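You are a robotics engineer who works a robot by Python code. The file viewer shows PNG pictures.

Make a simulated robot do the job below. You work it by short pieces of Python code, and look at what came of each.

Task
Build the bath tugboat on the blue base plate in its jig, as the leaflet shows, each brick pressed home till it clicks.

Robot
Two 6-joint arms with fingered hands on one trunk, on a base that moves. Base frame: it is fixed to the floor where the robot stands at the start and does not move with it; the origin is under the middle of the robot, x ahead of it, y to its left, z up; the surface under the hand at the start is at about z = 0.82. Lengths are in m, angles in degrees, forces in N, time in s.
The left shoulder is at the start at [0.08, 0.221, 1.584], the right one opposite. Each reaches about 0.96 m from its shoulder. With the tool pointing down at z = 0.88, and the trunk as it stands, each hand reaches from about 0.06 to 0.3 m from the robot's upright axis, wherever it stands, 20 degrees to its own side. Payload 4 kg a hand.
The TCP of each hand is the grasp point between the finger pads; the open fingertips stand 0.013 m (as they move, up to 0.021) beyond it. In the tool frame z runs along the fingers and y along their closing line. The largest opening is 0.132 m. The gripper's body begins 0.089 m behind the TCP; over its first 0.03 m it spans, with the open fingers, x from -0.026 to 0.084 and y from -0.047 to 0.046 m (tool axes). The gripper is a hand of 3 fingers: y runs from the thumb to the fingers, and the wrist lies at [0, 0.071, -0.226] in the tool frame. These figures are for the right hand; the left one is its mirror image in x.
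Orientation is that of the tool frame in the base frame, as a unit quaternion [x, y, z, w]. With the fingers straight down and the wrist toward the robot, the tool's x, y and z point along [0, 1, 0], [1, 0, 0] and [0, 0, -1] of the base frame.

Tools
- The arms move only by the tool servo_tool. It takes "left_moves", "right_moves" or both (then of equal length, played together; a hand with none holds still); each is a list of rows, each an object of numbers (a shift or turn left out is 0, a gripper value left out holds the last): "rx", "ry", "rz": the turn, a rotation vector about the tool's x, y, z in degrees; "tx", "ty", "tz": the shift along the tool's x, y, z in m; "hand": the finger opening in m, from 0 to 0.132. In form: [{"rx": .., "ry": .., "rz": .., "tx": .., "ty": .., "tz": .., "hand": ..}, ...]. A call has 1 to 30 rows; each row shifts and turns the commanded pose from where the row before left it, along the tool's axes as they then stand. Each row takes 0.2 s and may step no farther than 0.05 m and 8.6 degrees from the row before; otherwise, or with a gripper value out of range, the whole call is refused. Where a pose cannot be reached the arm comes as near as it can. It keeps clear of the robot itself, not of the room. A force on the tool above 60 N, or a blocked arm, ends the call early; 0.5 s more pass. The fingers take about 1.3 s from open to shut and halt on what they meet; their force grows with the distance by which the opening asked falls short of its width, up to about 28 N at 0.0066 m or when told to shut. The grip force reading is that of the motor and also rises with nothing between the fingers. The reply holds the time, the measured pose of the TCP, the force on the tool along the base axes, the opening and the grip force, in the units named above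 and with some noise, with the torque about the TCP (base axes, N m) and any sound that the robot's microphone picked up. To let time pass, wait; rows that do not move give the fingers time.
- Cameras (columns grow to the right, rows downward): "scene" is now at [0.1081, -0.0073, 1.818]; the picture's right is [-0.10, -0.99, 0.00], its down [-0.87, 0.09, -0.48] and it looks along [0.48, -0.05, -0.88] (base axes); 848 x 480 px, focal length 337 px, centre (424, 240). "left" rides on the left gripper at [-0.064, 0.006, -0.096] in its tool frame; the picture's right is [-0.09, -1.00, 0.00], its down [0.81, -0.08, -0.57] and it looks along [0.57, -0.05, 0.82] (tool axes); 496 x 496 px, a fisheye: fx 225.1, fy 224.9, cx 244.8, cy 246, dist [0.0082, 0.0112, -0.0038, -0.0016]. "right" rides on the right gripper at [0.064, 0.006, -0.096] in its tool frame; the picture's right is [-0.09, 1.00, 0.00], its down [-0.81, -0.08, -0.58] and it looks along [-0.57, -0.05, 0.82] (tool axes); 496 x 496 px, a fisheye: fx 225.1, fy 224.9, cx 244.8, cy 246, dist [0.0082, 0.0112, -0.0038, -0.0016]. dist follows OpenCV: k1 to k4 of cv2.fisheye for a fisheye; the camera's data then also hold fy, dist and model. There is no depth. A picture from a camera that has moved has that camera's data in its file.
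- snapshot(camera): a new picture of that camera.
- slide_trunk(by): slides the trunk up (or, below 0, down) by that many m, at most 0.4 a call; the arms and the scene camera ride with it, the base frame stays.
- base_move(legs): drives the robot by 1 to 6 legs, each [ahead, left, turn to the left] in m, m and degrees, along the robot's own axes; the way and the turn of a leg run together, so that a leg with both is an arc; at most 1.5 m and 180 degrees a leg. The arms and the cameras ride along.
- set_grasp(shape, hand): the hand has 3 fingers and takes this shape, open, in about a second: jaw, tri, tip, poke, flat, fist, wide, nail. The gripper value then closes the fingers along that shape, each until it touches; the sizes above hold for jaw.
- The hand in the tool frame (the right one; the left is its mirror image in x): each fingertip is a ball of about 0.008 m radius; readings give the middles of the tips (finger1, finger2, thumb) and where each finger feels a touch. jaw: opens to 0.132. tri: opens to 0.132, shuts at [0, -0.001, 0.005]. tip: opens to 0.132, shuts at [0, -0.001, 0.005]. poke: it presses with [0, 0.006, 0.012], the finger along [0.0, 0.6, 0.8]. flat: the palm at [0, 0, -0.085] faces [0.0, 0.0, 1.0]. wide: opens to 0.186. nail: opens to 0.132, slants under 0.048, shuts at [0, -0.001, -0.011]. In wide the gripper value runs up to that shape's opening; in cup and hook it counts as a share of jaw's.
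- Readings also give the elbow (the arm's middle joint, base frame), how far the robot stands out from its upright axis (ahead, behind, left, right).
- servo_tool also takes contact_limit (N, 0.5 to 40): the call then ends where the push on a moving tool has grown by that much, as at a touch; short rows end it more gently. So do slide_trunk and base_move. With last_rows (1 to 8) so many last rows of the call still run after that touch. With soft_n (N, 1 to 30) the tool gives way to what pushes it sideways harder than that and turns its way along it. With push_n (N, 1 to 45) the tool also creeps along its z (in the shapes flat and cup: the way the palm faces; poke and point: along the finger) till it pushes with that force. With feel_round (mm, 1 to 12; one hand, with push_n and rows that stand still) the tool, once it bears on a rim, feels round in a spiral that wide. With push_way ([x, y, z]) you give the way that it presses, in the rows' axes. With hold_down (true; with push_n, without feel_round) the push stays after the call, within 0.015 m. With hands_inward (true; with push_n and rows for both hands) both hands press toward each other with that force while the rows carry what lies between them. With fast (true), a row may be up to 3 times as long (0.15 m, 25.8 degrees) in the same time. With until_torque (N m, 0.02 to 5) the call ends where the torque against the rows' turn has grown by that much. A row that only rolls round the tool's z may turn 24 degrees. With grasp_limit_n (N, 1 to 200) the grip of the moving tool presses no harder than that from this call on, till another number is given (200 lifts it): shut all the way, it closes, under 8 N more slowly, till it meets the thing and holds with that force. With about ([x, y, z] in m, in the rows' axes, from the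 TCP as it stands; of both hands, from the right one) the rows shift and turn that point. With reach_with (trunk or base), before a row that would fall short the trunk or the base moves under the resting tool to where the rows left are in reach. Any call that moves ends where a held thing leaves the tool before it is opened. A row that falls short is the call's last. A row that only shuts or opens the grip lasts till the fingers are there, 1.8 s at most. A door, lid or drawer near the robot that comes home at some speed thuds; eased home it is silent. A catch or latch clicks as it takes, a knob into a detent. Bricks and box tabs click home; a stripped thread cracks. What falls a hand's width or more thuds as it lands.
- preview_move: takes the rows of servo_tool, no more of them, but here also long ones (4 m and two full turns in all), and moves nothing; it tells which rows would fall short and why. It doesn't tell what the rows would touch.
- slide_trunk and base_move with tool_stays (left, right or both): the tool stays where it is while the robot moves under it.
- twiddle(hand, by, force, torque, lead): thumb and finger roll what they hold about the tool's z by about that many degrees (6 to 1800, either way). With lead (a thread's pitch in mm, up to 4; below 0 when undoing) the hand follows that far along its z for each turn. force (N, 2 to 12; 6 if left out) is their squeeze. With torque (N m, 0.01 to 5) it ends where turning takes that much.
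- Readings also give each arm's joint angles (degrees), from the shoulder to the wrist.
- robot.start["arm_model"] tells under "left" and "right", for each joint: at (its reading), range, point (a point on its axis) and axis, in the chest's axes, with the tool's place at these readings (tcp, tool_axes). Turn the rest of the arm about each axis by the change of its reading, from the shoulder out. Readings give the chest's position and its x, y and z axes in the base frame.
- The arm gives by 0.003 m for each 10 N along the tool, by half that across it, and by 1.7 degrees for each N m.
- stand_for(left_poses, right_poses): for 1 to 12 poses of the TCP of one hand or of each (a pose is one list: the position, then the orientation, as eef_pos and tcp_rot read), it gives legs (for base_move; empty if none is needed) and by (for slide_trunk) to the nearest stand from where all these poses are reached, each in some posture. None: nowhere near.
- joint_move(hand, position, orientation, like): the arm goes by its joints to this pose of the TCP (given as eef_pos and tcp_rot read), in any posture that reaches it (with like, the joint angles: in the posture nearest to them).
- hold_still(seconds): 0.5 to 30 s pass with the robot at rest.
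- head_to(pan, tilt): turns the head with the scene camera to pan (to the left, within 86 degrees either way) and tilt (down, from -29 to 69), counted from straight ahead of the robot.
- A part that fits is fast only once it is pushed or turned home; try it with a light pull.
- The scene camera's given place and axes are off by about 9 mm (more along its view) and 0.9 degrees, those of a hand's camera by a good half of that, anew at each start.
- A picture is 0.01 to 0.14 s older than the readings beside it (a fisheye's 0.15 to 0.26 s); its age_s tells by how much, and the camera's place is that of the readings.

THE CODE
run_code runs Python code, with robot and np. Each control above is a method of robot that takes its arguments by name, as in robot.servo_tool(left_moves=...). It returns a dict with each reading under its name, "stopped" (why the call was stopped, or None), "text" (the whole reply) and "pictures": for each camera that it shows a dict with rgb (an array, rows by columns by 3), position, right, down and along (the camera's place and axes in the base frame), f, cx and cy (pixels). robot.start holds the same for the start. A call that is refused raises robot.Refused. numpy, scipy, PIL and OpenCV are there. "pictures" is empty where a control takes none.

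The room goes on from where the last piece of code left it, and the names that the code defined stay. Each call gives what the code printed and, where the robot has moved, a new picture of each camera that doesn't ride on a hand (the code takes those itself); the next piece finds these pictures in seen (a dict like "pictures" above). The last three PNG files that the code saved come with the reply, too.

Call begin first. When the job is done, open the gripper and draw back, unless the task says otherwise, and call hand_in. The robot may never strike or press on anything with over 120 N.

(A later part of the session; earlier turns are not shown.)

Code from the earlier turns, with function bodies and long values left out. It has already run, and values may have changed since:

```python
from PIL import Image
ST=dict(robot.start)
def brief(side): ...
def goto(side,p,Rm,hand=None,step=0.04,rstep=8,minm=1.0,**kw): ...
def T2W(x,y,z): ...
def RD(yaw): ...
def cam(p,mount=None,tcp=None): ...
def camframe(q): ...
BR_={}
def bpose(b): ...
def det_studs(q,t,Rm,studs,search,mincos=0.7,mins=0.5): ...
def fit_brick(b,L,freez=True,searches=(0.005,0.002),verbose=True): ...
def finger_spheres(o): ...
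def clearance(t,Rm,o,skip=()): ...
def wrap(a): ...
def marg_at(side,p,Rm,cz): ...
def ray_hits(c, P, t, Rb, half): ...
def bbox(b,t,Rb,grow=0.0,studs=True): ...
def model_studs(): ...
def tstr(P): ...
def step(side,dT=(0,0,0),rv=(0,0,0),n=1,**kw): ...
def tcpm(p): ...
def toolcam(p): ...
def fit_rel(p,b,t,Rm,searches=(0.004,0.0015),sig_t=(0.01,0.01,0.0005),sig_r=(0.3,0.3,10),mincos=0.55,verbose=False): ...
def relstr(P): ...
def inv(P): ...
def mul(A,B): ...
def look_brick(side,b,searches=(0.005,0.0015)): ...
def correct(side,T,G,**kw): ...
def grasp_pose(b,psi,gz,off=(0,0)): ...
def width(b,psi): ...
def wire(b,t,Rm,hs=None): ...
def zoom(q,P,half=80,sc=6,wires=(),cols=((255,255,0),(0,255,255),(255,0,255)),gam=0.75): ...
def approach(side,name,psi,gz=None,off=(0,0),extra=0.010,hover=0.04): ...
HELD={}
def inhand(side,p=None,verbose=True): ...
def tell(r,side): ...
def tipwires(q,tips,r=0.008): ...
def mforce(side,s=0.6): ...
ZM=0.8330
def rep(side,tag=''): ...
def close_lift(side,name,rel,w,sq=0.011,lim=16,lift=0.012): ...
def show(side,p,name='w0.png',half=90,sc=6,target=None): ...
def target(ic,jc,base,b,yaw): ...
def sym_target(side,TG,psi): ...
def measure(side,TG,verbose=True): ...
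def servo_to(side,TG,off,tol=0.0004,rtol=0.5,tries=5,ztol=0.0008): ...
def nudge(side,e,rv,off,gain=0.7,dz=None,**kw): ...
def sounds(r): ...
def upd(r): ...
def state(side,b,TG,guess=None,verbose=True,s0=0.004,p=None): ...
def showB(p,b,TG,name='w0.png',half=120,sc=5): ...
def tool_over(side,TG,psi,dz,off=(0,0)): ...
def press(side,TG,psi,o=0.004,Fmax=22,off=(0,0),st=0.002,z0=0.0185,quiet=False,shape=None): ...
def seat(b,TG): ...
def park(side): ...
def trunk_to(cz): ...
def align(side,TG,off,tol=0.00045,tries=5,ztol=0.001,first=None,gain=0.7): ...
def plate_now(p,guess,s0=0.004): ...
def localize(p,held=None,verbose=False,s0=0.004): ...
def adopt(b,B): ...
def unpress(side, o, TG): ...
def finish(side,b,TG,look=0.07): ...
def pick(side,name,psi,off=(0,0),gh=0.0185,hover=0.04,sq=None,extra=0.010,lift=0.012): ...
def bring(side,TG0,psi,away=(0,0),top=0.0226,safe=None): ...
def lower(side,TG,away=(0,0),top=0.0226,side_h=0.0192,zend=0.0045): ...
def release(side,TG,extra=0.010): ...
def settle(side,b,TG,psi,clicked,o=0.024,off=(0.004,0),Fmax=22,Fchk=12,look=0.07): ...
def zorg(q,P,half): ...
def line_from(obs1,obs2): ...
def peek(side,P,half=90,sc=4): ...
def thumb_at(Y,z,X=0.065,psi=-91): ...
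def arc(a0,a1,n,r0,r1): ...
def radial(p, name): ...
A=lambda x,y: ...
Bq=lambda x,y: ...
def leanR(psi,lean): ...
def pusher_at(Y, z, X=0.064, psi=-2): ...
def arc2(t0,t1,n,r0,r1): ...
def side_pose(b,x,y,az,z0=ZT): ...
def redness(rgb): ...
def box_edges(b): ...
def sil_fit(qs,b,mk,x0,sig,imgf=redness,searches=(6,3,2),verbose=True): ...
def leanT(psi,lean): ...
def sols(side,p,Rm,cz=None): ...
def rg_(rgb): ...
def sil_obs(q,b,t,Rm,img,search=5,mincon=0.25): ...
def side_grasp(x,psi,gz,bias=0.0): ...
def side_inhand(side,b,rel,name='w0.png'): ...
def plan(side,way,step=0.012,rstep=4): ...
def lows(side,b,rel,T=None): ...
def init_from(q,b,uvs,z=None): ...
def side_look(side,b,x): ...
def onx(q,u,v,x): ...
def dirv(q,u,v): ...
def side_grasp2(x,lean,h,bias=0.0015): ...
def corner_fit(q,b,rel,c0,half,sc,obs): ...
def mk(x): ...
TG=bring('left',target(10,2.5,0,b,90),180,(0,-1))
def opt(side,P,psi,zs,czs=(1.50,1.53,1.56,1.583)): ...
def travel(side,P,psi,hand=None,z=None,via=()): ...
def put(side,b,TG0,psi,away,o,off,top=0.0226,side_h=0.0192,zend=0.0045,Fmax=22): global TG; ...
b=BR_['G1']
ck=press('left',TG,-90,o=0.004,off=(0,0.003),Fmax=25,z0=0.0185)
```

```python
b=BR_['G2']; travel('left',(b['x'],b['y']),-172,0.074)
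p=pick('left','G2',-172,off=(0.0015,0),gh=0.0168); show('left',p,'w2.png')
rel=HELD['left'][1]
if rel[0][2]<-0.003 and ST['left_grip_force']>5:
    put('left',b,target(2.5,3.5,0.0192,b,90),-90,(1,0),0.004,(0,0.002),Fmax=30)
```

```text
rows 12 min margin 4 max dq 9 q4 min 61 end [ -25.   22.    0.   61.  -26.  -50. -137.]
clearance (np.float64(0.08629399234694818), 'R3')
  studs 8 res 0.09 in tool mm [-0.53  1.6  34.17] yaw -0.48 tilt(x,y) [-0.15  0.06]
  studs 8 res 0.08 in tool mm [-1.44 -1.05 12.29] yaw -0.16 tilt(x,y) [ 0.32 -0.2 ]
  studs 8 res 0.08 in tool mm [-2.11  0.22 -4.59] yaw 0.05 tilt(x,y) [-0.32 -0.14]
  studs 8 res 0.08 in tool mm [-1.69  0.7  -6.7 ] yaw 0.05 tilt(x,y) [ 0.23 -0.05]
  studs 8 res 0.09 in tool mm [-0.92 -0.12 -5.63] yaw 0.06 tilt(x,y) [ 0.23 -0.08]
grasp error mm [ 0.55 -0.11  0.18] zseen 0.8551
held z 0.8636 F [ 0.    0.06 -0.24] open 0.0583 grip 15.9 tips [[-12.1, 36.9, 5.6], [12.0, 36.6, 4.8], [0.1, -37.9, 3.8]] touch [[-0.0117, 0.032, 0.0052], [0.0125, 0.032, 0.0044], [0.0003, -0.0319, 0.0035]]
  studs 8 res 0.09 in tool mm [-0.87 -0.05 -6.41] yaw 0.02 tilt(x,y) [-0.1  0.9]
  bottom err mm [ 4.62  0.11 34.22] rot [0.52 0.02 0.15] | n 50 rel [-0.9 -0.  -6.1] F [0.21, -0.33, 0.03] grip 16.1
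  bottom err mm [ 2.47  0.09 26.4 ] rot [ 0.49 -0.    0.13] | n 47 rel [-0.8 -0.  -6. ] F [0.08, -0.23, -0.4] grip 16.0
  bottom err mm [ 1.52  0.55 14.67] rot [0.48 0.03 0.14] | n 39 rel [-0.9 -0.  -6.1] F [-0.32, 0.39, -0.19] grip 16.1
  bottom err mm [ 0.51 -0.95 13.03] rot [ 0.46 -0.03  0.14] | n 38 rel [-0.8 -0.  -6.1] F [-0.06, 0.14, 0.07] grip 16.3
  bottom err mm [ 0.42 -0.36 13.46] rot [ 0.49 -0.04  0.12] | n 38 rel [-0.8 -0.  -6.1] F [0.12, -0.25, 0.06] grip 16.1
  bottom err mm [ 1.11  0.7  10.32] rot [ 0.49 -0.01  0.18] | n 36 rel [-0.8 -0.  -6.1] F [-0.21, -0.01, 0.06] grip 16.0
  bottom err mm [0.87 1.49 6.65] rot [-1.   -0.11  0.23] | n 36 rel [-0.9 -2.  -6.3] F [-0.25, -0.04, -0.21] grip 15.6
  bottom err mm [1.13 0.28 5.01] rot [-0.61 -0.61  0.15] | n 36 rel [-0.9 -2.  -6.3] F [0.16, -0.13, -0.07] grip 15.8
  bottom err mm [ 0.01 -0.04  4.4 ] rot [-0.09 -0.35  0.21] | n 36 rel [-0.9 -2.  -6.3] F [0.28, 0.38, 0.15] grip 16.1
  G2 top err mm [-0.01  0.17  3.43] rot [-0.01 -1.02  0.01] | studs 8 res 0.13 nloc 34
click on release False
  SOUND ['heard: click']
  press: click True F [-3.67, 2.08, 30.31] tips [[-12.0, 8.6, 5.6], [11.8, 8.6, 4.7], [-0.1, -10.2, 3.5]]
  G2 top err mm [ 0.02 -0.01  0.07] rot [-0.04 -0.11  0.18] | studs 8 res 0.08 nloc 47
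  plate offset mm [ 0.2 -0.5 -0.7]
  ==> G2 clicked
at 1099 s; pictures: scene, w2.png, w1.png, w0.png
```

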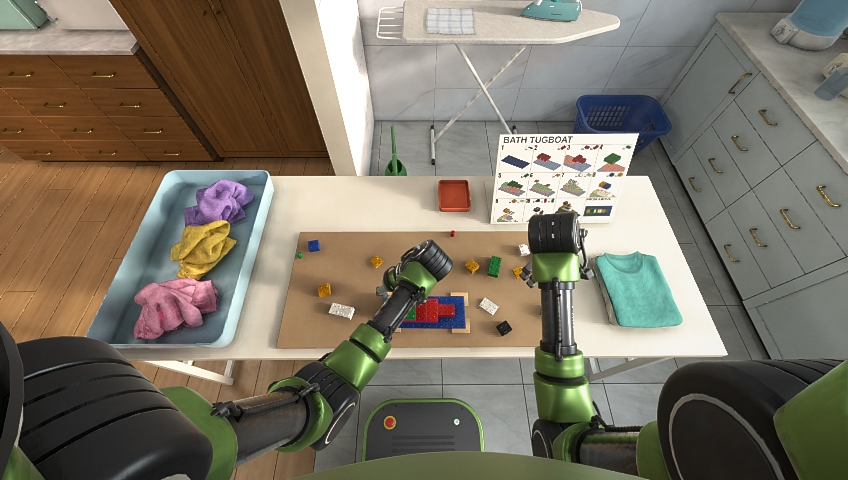

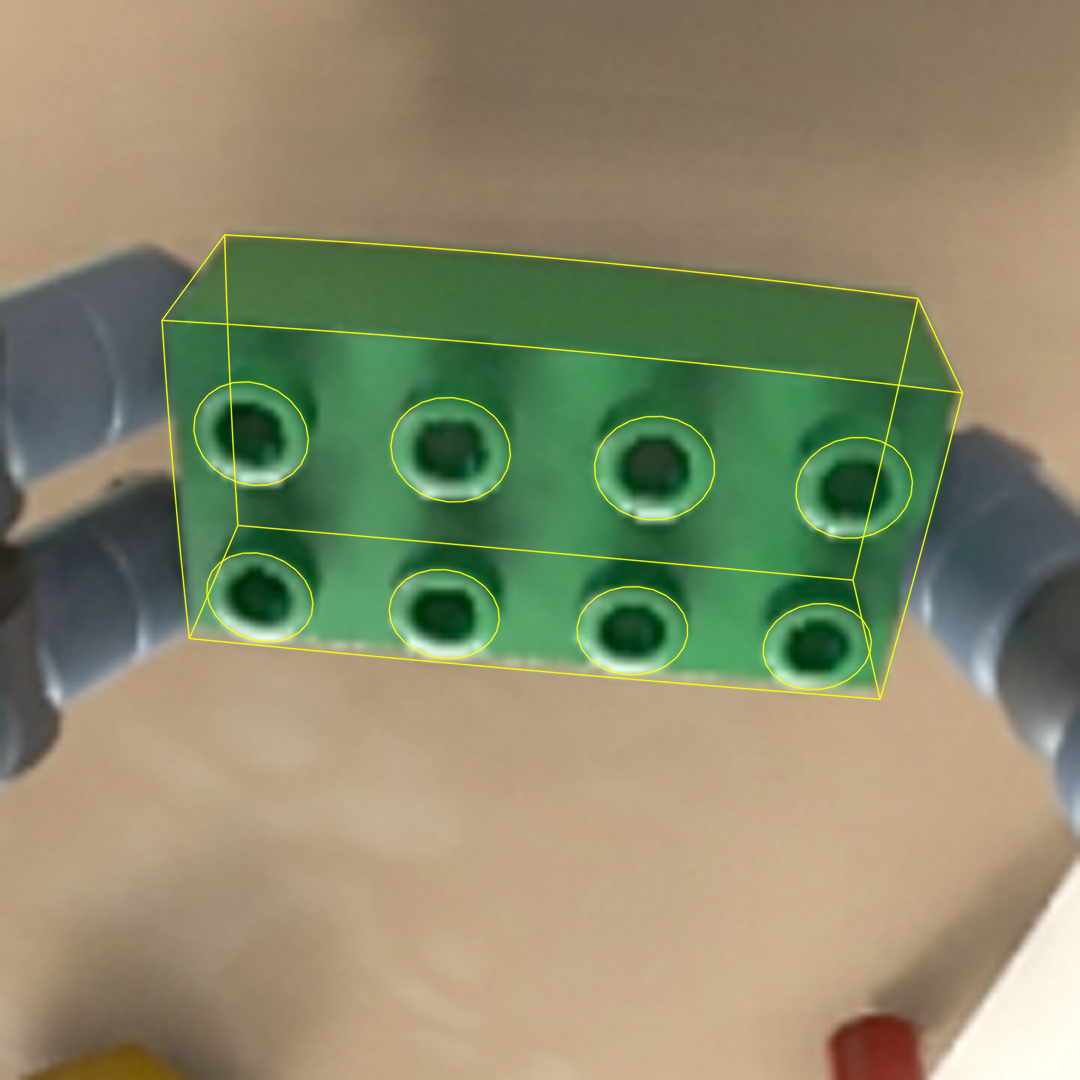

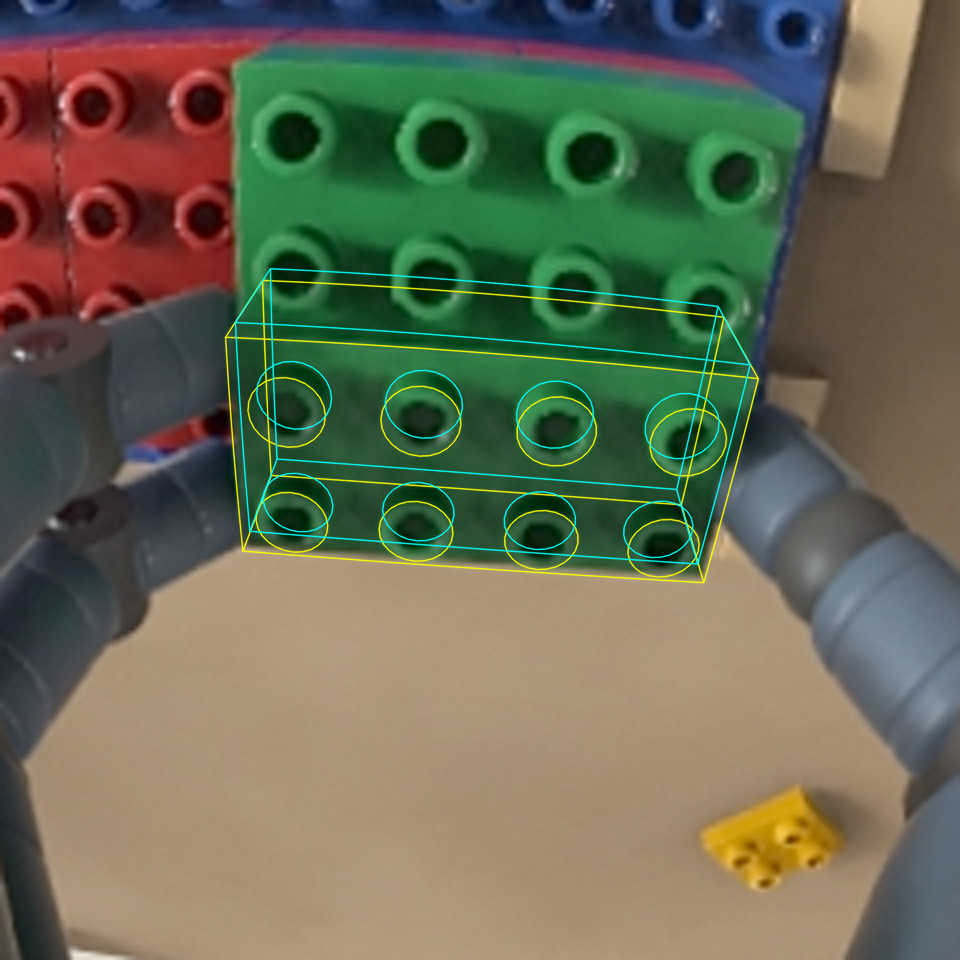

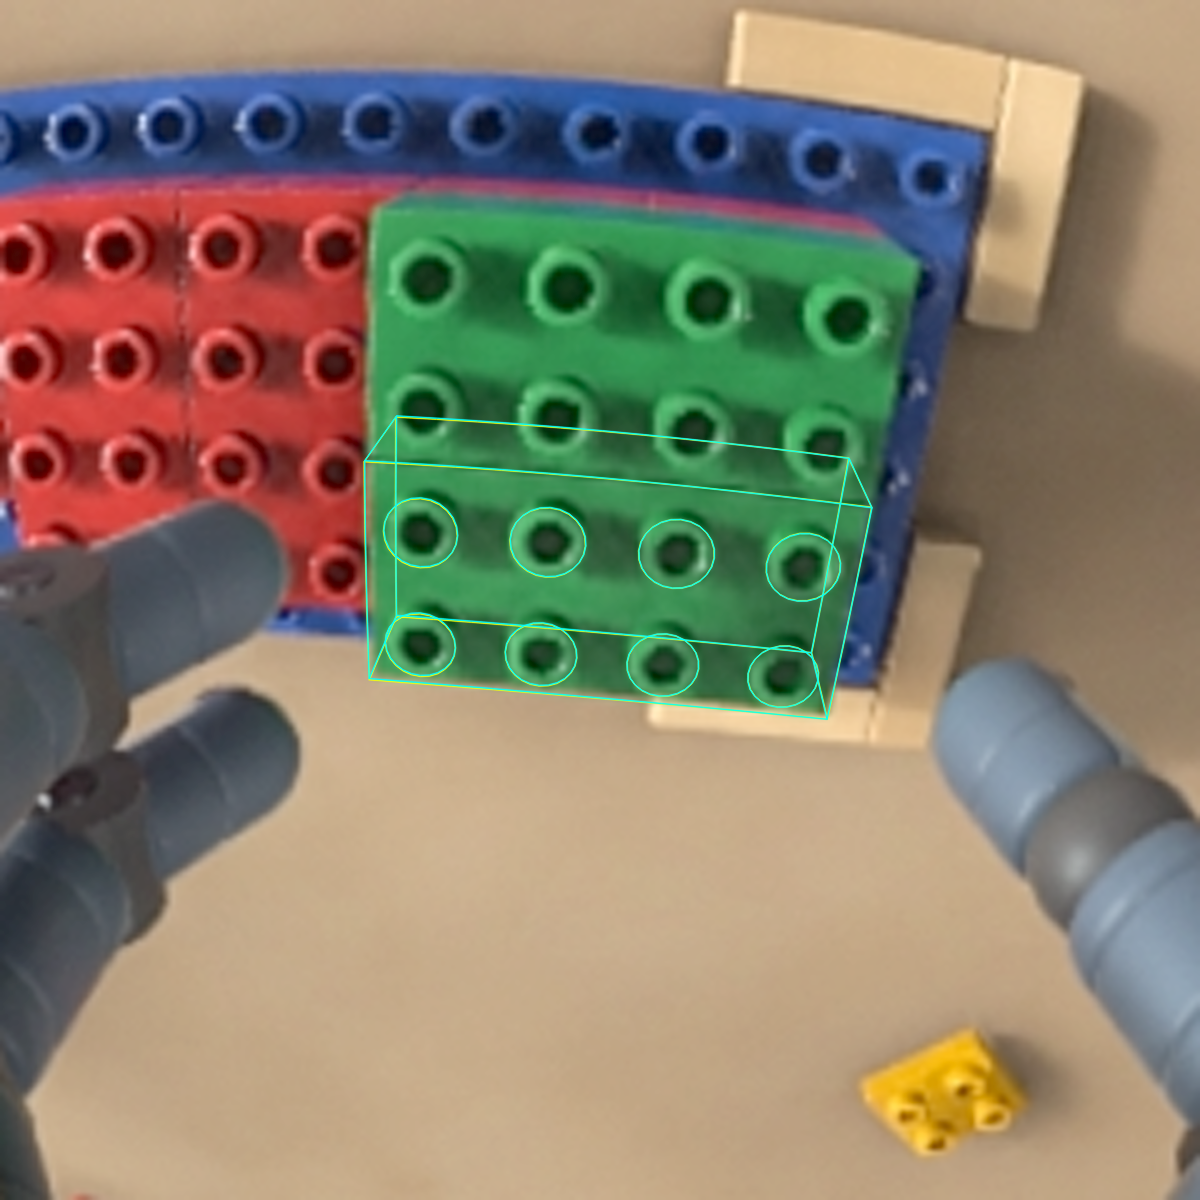

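```python
travel('left',(0.02,0.29),-125,z=0.96)
b=BR_['G5']; travel('right',(b['x'],b['y']),64,0.074,z=0.90+0.02)
p=pick('right','G5',64,off=(0.0015,0),gh=0.0168); show('right',p,'w2.png')
rel=HELD['right'][1]
if rel[0][2]<-0.003 and ST['right_grip_force']>5:
    put('right',b,target(5.5,2.5,0.0192,b,0),180,(0,-1),0.004,(0.002,0),Fmax=32)
```

```text
rows 9 min margin 1 max dq 10 q4 min 81 end [   0.   -9.    0.  105.  -33.  -73. -123.]
rows 9 min margin 17 max dq 6 q4 min 90 end [ 14.  -1.   0.  90. -39. -98. -80.]
clearance (np.float64(0.07670627485217998), 'P2')
  studs 8 res 0.08 in tool mm [-0.45 -2.79 32.28] yaw 0.31 tilt(x,y) [-0.13  0.5 ]
  studs 8 res 0.09 in tool mm [-1.57  0.41 13.82] yaw -0.27 tilt(x,y) [ 0.07 -0.22]
  studs 8 res 0.08 in tool mm [-2.54 -1.16 -6.53] yaw -0.18 tilt(x,y) [-0.22  0.01]
  studs 8 res 0.11 in tool mm [-1.46  0.27 -5.2 ] yaw 0.12 tilt(x,y) [0.02 0.25]
grasp error mm [0.04 0.25 0.6 ] zseen 0.8572
held z 0.8617 F [-0.23 -0.13  0.2 ] open 0.0582 grip 15.9 tips [[12.1, 38.0, 4.6], [-11.9, 37.6, 5.2], [0.5, -36.5, 4.2]] touch [[0.012, 0.0315, 0.0052], [-0.0121, 0.0325, 0.005], [0.0006, -0.0309, 0.0042]]
  studs 8 res 0.06 in tool mm [-1.49  0.72 -5.63] yaw 0.33 tilt(x,y) [0.61 1.3 ]
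  bottom err mm [-1.61 -3.29 33.51] rot [-0.79  0.23  0.32] | n 48 rel [-1.3  1.  -5.8] F [-0.04, -0.44, 0.16] grip 15.7
  bottom err mm [ 0.36 -1.83 26.19] rot [-0.32  0.35  0.35] | n 45 rel [-1.3  1.  -5.9] F [-0.18, -0.44, -0.05] grip 15.7
  bottom err mm [ 0.16 -1.29 15.84] rot [-0.3   0.33 -0.13] | n 44 rel [-1.2  1.  -5.9] F [-0.07, -0.08, -0.43] grip 15.7
  bottom err mm [ 0.04 -0.91 13.26] rot [-0.37  0.39 -0.09] | n 44 rel [-1.2  1.  -6. ] F [-0.24, -0.18, -0.27] grip 15.8
  bottom err mm [-0.05 -1.14 10.28] rot [-0.35  0.35 -0.16] | n 44 rel [-1.2  1.  -5.9] F [-0.41, 0.05, -0.21] grip 16.1
  bottom err mm [-0.29 -0.62  6.62] rot [-0.32  0.37 -0.14] | n 43 rel [-1.2  1.  -5.9] F [-0.06, 0.21, -0.45] grip 15.5
  bottom err mm [0.21 0.07 4.35] rot [-0.36  0.35 -0.11] | n 47 rel [-1.2  1.  -5.9] F [-0.02, -0.09, -0.25] grip 16.4
  G5 top err mm [0.12 0.1  3.98] rot [-0.21  0.04  0.08] | studs 8 res 0.08 nloc 47
click on release False
  SOUND ['heard: click']
  press: click True F [-2.54, -2.72, 24.12] tips [[12.0, 9.9, 4.5], [-12.4, 10.1, 5.1], [-0.3, -10.9, 4.5]]
  G5 top err mm [-0.05 -0.02  0.36] rot [-0.04 -0.87 -0.08] | studs 8 res 0.07 nloc 56
  plate offset mm [ 0.5 -1.1  0.2]
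  ==> G5 clicked
at 1150 s; pictures: scene, w2.png, w1.png, w0.png
```

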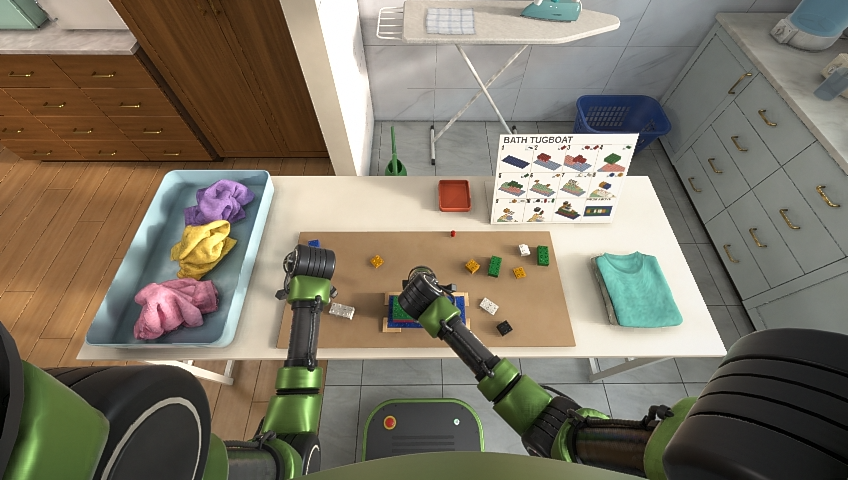

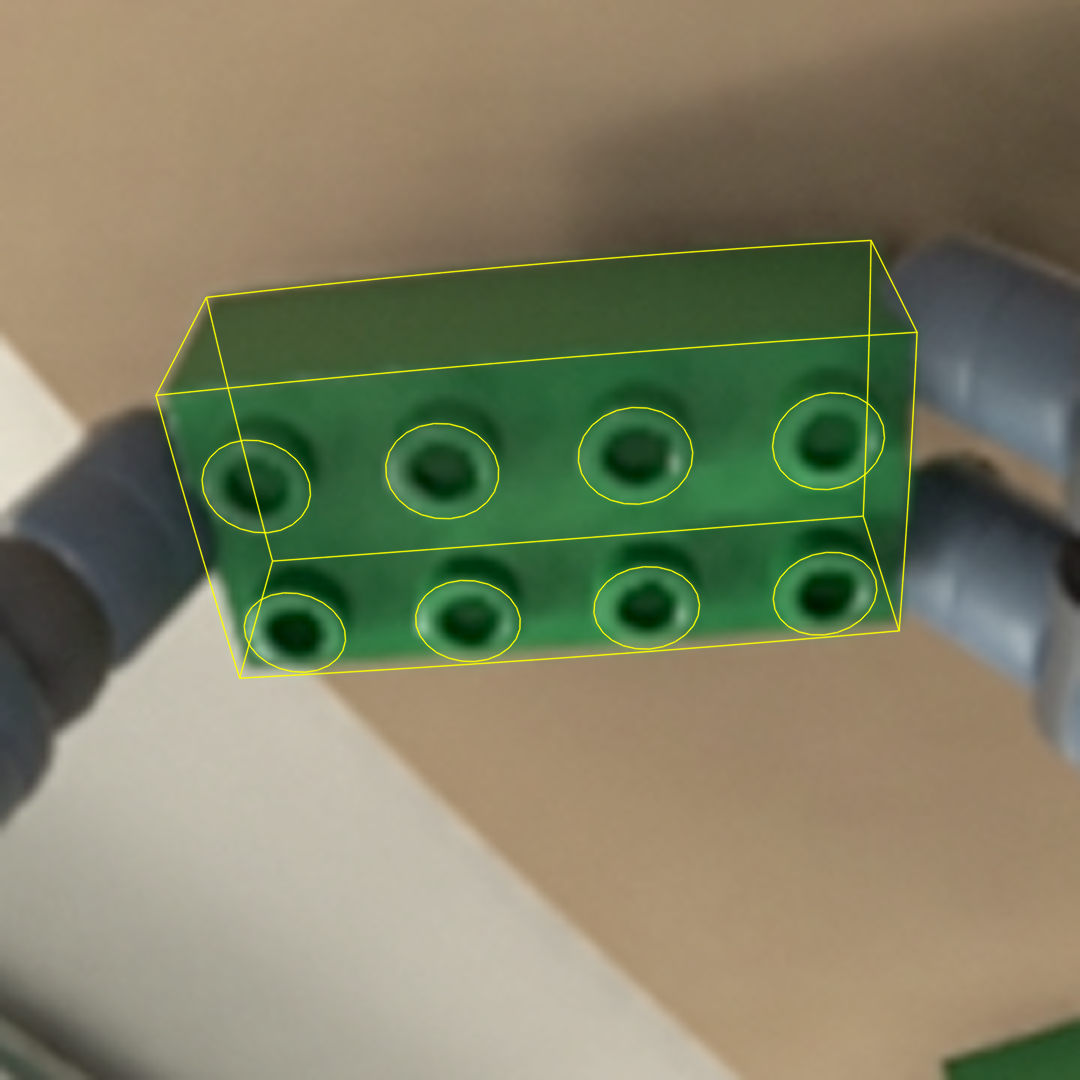

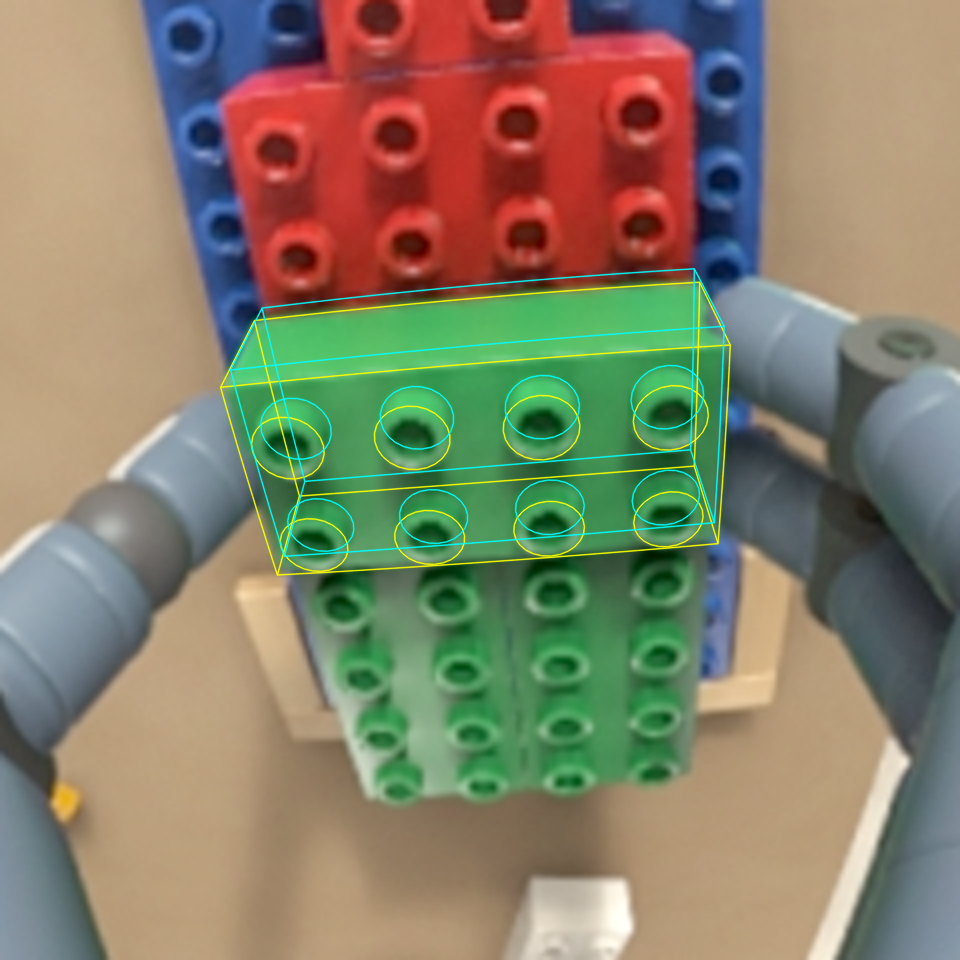

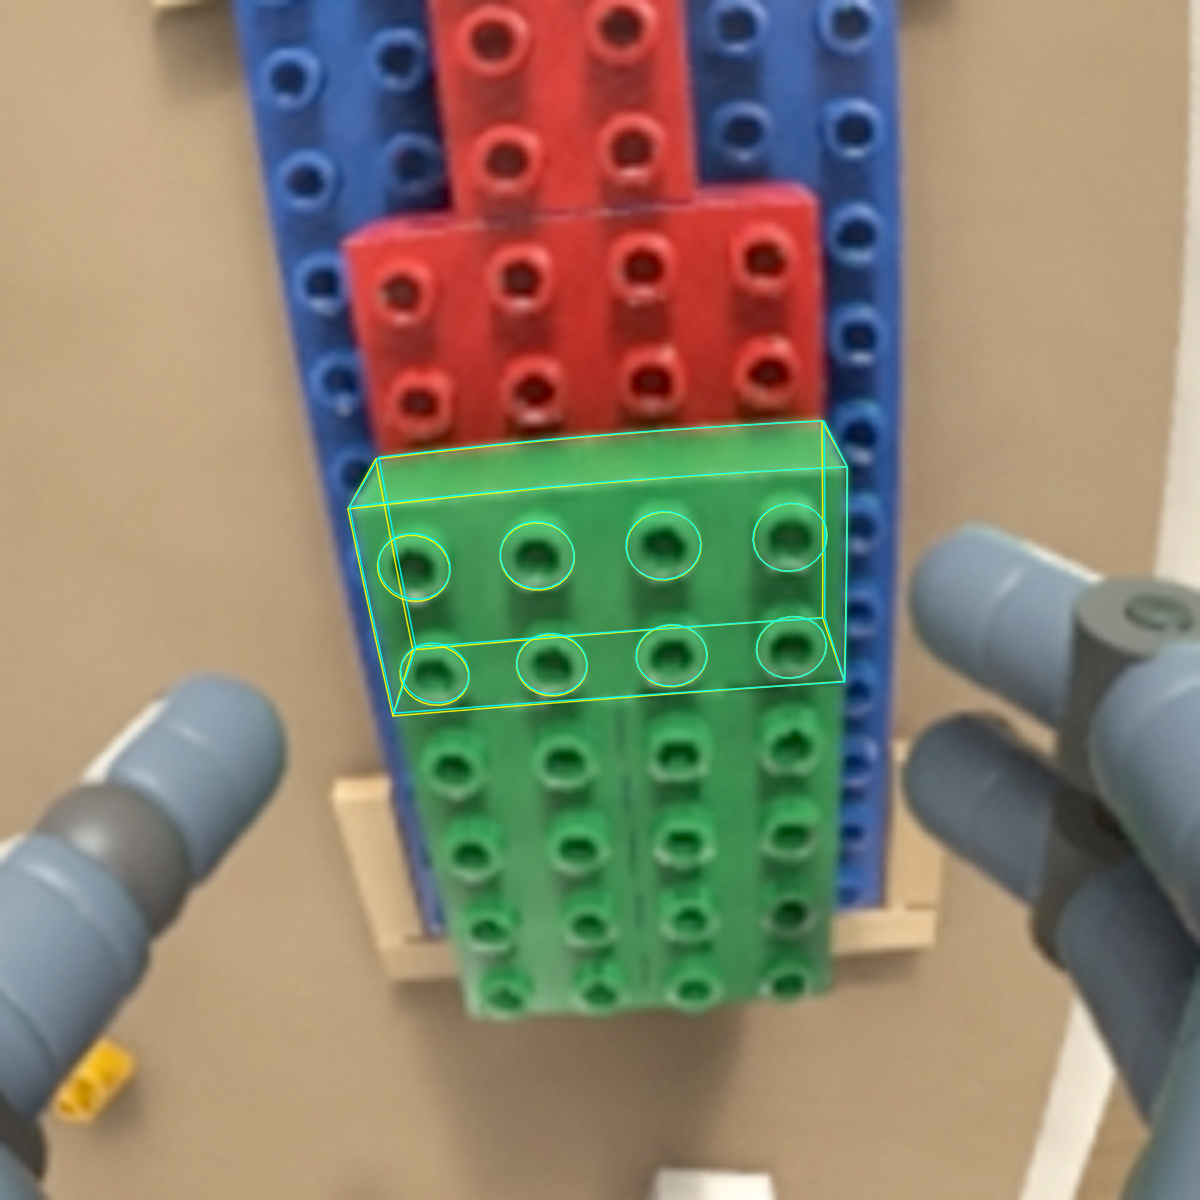

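```python
for k in range(2): state('right',b,TG)
ck=press('right',TG,180,o=0.004,off=(0.012,0),Fmax=26,st=0.003,quiet=True); print(ck,ST['right_mean force'])
unpress('right',0.004,TG); e,rv=finish('right',b,TG); state('right',b,TG)
```

```text
G5 top err mm [-0.04 -0.05  0.41] rot [-0.22 -0.68  0.08] | studs 8 res 0.11 nloc 56
  G5 top err mm [-0.05 -0.08  0.44] rot [-0.12 -0.68  0.08] | studs 8 res 0.08 nloc 56
False [-0.67, -6.86, 29.62]
STOPPED stopped in row 2 (right hand): the held thing left the tool; the commanded pose is now the measured one
  G5 top err mm [-0.09 -0.18  0.52] rot [ 0.1  -0.62  0.12] | studs 8 res 0.10 nloc 57
  plate offset mm [ 0.2 -0.5  1. ]
  G5 top err mm [-0.07 -0.13  0.43] rot [ 0.2  -0.66  0.08] | studs 8 res 0.10 nloc 57
at 1168 s; pictures: scene, w0.png
```

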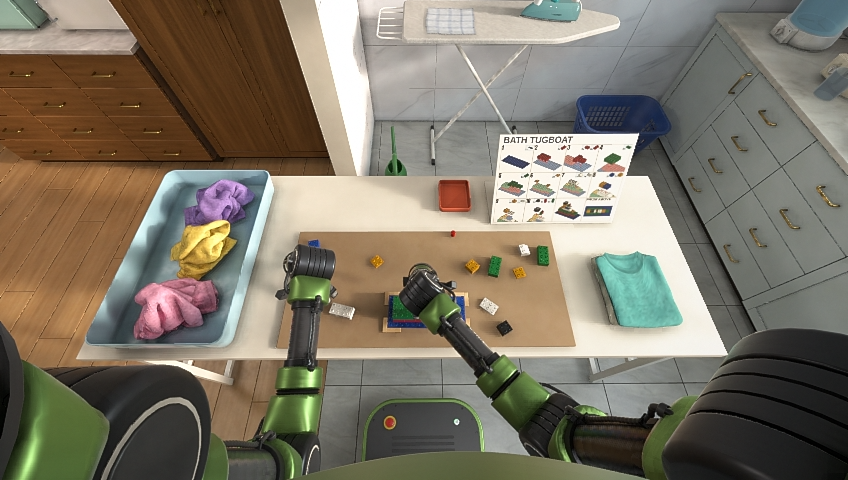

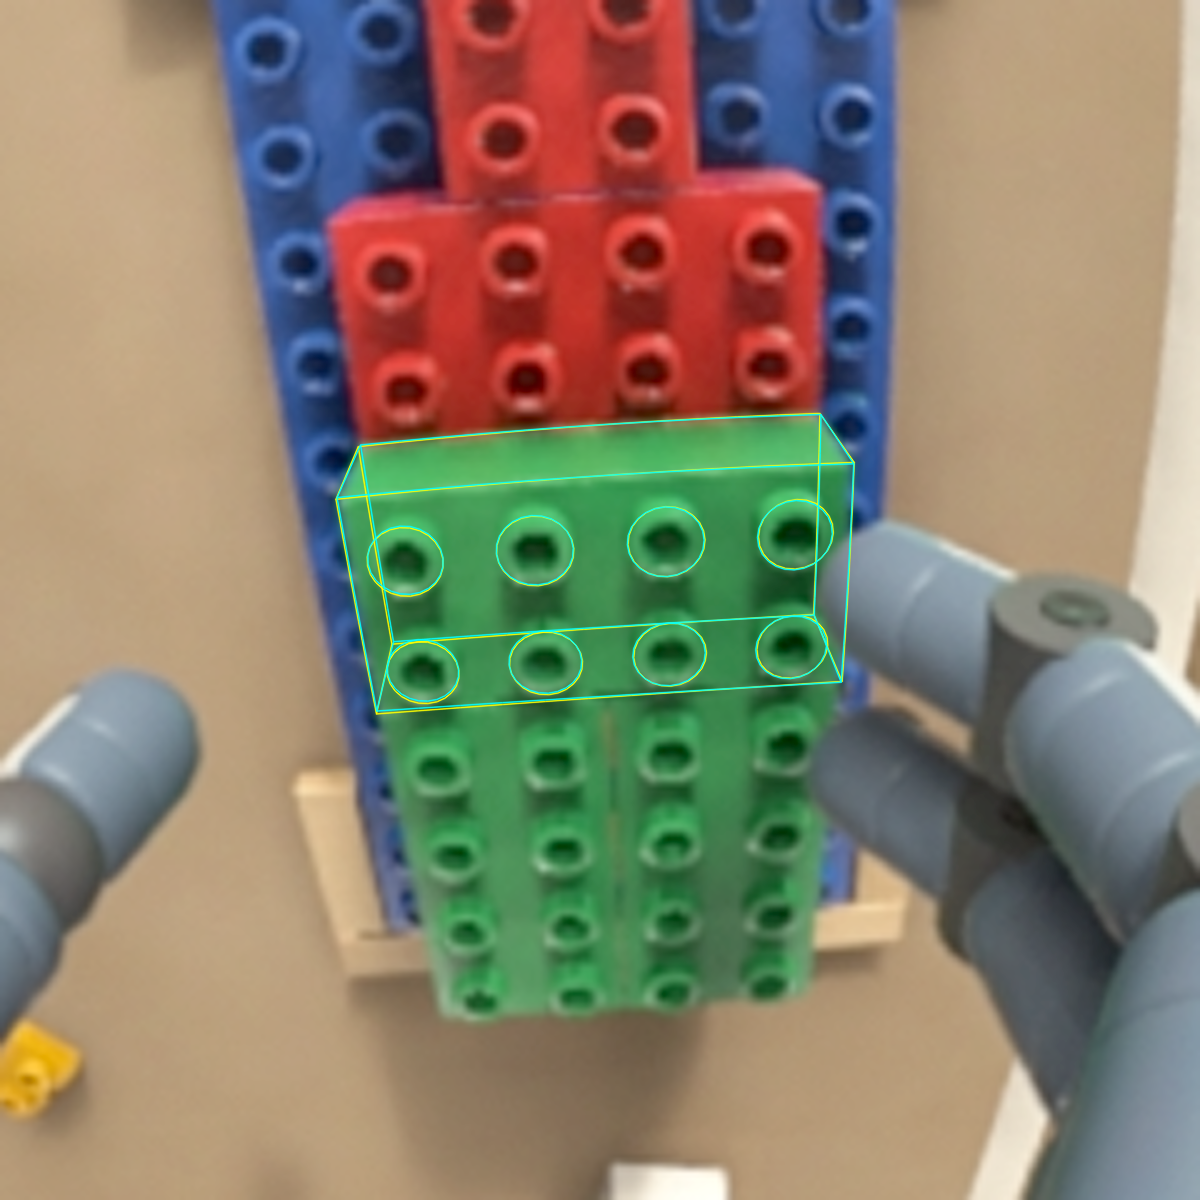

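```python
b=BR_['G3']; travel('right',(b['x'],b['y']),164,0.074)
p=pick('right','G3',164,off=(0.0015,0),gh=0.0168); show('right',p,'w2.png',sc=3)
rel=HELD['right'][1]
if rel[0][2]<-0.003 and ST['right_grip_force']>5:
    put('right',b,target(7.5,2.5,0.0192,b,0),180,(0,-1),0.004,(0.002,0),Fmax=32)
```

```text
rows 9 min margin 17 max dq 5 q4 min 84 end [  -2.    5.    0.   84.  -16.  -52. -155.]
clearance (np.float64(0.03838700486554804), 'Y2')
  studs 8 res 0.09 in tool mm [-0.67  1.16 34.85] yaw 0.28 tilt(x,y) [0.27 0.07]
  studs 8 res 0.14 in tool mm [-2.08 -0.28 13.8 ] yaw 0.43 tilt(x,y) [ 0.11 -0.41]
  studs 8 res 0.07 in tool mm [-1.89  1.93 -6.58] yaw -0.07 tilt(x,y) [-0.13 -0.11]
  studs 8 res 0.11 in tool mm [-1.58 -0.36 -5.16] yaw -0.11 tilt(x,y) [-0.1  -0.13]
grasp error mm [-0.07 -0.34  0.63] zseen 0.8567
held z 0.8643 F [-0.03 -0.36 -0.09] open 0.0579 grip 16.1 tips [[11.3, 37.7, 5.1], [-12.8, 37.1, 4.4], [0.1, -37.4, 3.4]] touch [[0.0115, 0.0324, 0.0054], [-0.0118, 0.032, 0.0048], [0.0004, -0.0324, 0.0041]]
  studs 8 res 0.08 in tool mm [-1.48  0.39 -6.09] yaw -0.27 tilt(x,y) [0.51 0.91]
  bottom err mm [-1.1  -2.08 33.44] rot [-0.35 -0.25  0.18] | n 38 rel [-1.6  0.4 -6. ] F [0.31, 0.01, -0.19] grip 15.2
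  bottom err mm [ 0.69 -2.24 25.22] rot [-0.39 -0.23  0.18] | n 35 rel [-1.6  0.4 -6. ] F [-0.08, -0.24, -0.15] grip 16.2
  bottom err mm [ 0.18 -3.27 15.26] rot [-0.39  0.73  0.23] | n 34 rel [-1.5 -0.4 -5.9] F [0.26, 0.01, 0.23] grip 15.9
  bottom err mm [ 0.31 -1.96 14.74] rot [-0.39  0.29  0.27] | n 34 rel [-1.5 -0.4 -6. ] F [0.08, 0.21, 0.06] grip 15.9
  bottom err mm [ 0.09 -1.43 13.47] rot [-0.33  0.33  0.28] | n 33 rel [-1.5 -0.4 -6. ] F [-0.2, 0.18, -0.29] grip 15.9
  bottom err mm [-0.17 -0.36 13.49] rot [-0.4   0.3   0.27] | n 34 rel [-1.5 -0.4 -6. ] F [-0.11, -0.39, -0.1] grip 16.5
  bottom err mm [ 0.74  0.11 10.37] rot [-0.35  0.31  0.29] | n 34 rel [-1.5 -0.4 -6. ] F [-0.41, 0.14, -0.04] grip 15.9
  bottom err mm [ 0.39 -0.32  6.03] rot [-0.25  0.3   0.29] | n 33 rel [-1.5 -0.4 -5.9] F [0.27, 0.14, -0.25] grip 16.0
  bottom err mm [ 0.27 -1.05  5.41] rot [-0.28  0.37  0.3 ] | n 33 rel [-1.5 -0.4 -6. ] F [-0.15, -0.08, 0.0] grip 16.3
  bottom err mm [-0.85 -0.11  4.36] rot [-0.07  0.26  0.34] | n 37 rel [-1.5 -0.4 -6. ] F [-0.34, 0.39, 0.61] grip 16.0
  bottom err mm [0.02 0.08 4.81] rot [-0.18  0.36 -0.26] | n 33 rel [-1.5 -0.4 -6. ] F [-0.12, 0.17, 0.02] grip 15.8
  G3 top err mm [0.   0.34 3.65] rot [-0.11 -0.11 -0.1 ] | studs 8 res 0.05 nloc 37
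click on release False
  SOUND ['heard: click']
  press: click True F [-2.42, -2.31, 20.81] tips [[12.2, 10.1, 5.8], [-12.0, 9.5, 5.0], [0.9, -12.2, 3.9]]
  G3 top err mm [-0.09 -0.11  0.13] rot [ 0.55 -0.42 -0.08] | studs 8 res 0.10 nloc 45
  plate offset mm [ 0.3 -0.5 -0.1]
  ==> G3 clicked
at 1219 s; pictures: scene, w2.png, w1.png, w0.png
```

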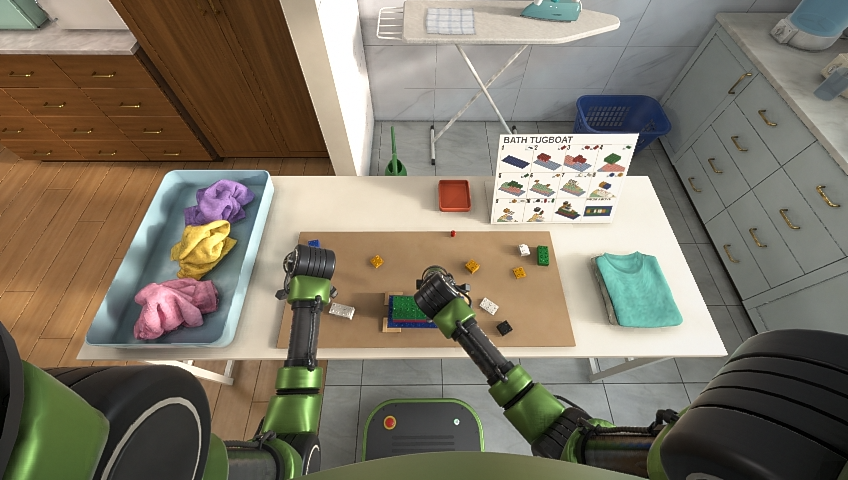

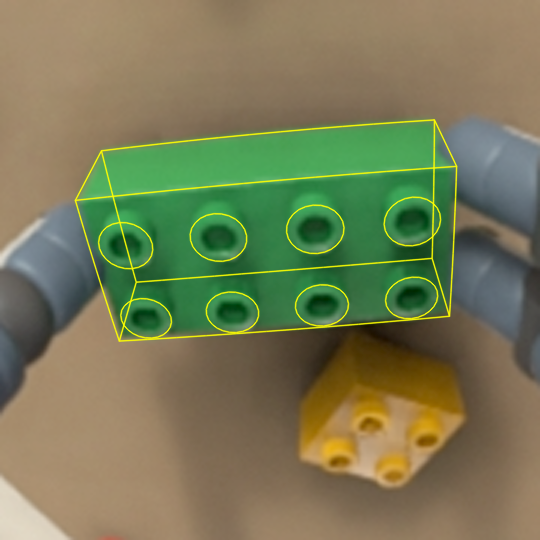

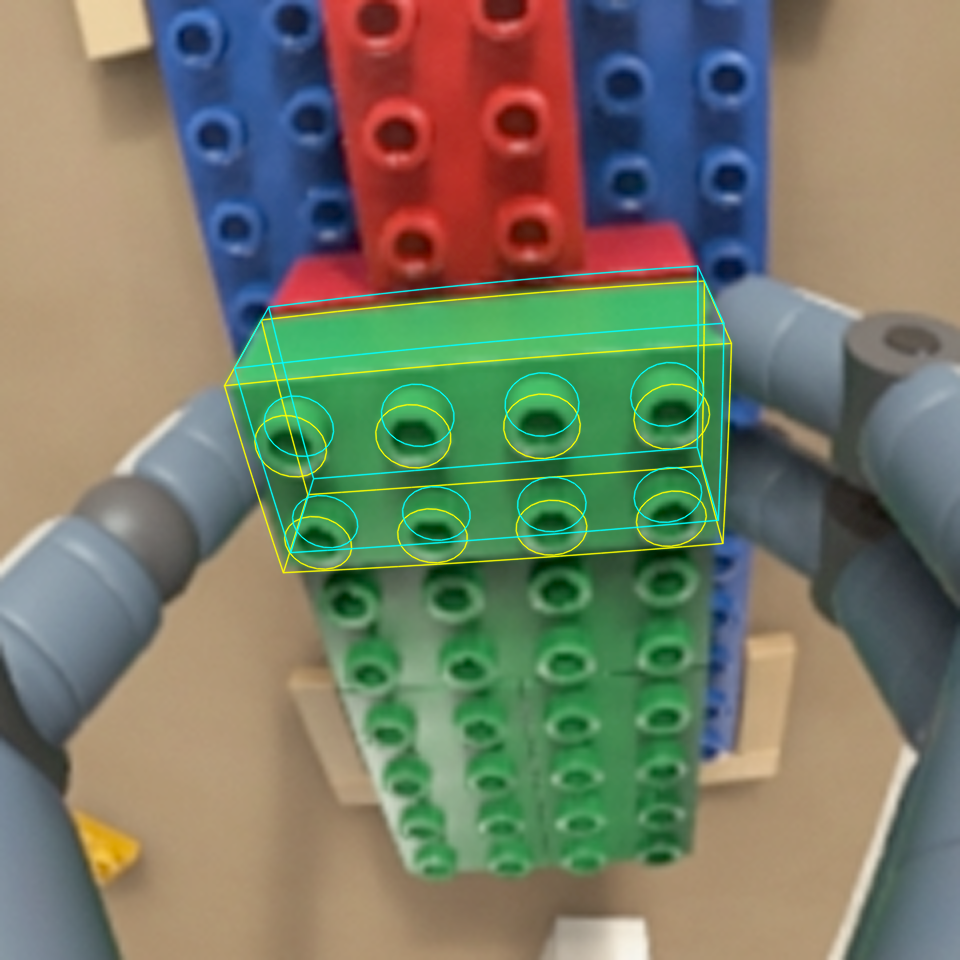

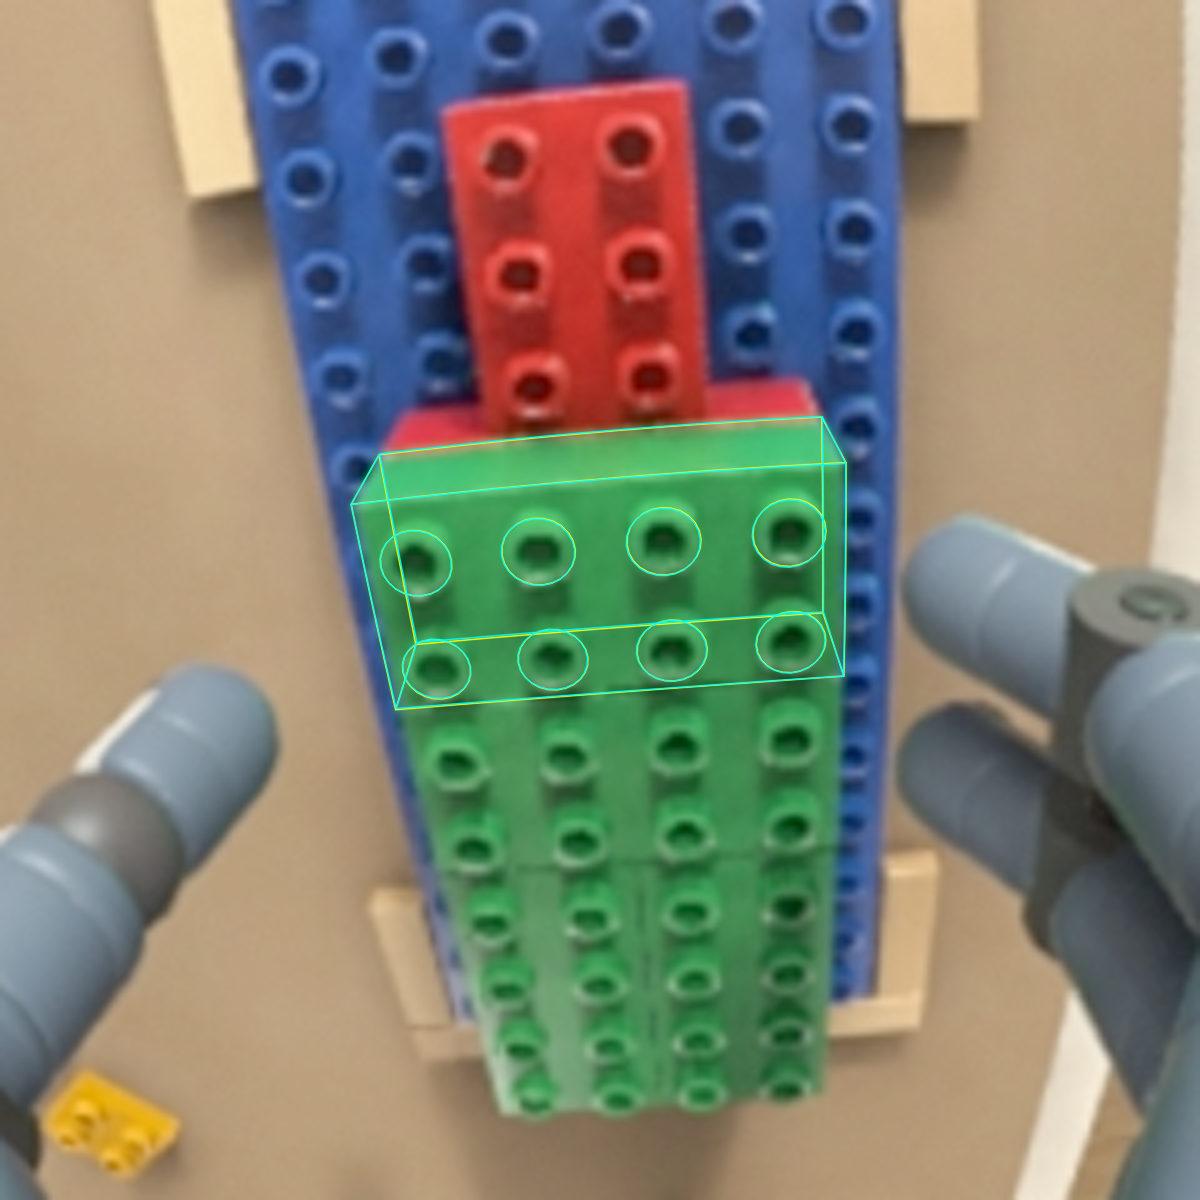

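```python
step('right',(0,0,0.05),n=2); trunk_to(1.525); brief('left')
b=BR_['G4']; travel('right',(b['x']-0.02,b['y']+0.02),84,0.042,z=0.92,via=[(0.06,-0.2,130)])
goto('right',T2W(b['x']-0.005,b['y']+0.015,0.892),RD(84))
p,T,rel=look_brick('right',b); bs=BR_['S']; print(bs['studs']); look_brick('right',bs); print(b['x'],b['y'],b['yaw'],bs['x'],bs['y'],bs['yaw'])
q=cam(p,tcp=T); Image.fromarray(zoom(q,T2W(0.195,-0.345,0.85),100,5,[wire(b,*bpose(b)),wire(bs,*bpose(bs))])).save('w0.png')
for ox in (0,0.005,0.010,0.014):
    print(ox,[round(clearance(*grasp_pose(b,84,ZM+0.0168,(ox,oy)),0.032+ex,('G4',))[0]*1000,1) for ex,oy in((0.010,0),(0.007,0),(0.010,-0.002))])
```

```text
left t 1220.7 p [0.6144 0.1919 0.9264] yaw -105.7 z [ 0.     0.002 -1.   ] F [-0.2, 1.1, 0.2] open 0.0693 grip 0.1 q [0.9, -9.7, 0.0, 106.4, -32.5, -72.7, -124.0] stopped None
rows 14 min margin 27 max dq 7 q4 min 67 end [  8.  21.   0.  67. -40. -88. -90.]
  studs 8 res 0.11 in tool mm [ -5.89 -14.05  35.9 ] yaw 0.59 tilt(x,y) [-0.21 -0.22]
[[-0.008 -0.008  0.   ]
 [-0.008  0.008  0.   ]]
fit_rel: none seen
0.18743148574207077 -0.37164779738728076 -186.62879264015598 0.20773371285344627 -0.3142573299714282 -79.8663343885618
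0 [np.float64(-3.9), np.float64(-3.1), np.float64(-2.8)]
0.005 [np.float64(-4.6), np.float64(-3.9), np.float64(-3.7)]
0.01 [np.float64(-4.7), np.float64(-4.1), np.float64(-4.0)]
0.014 [np.float64(-2.3), np.float64(-1.9), np.float64(-1.8)]
at 1226 s; pictures: scene, w0.png
```

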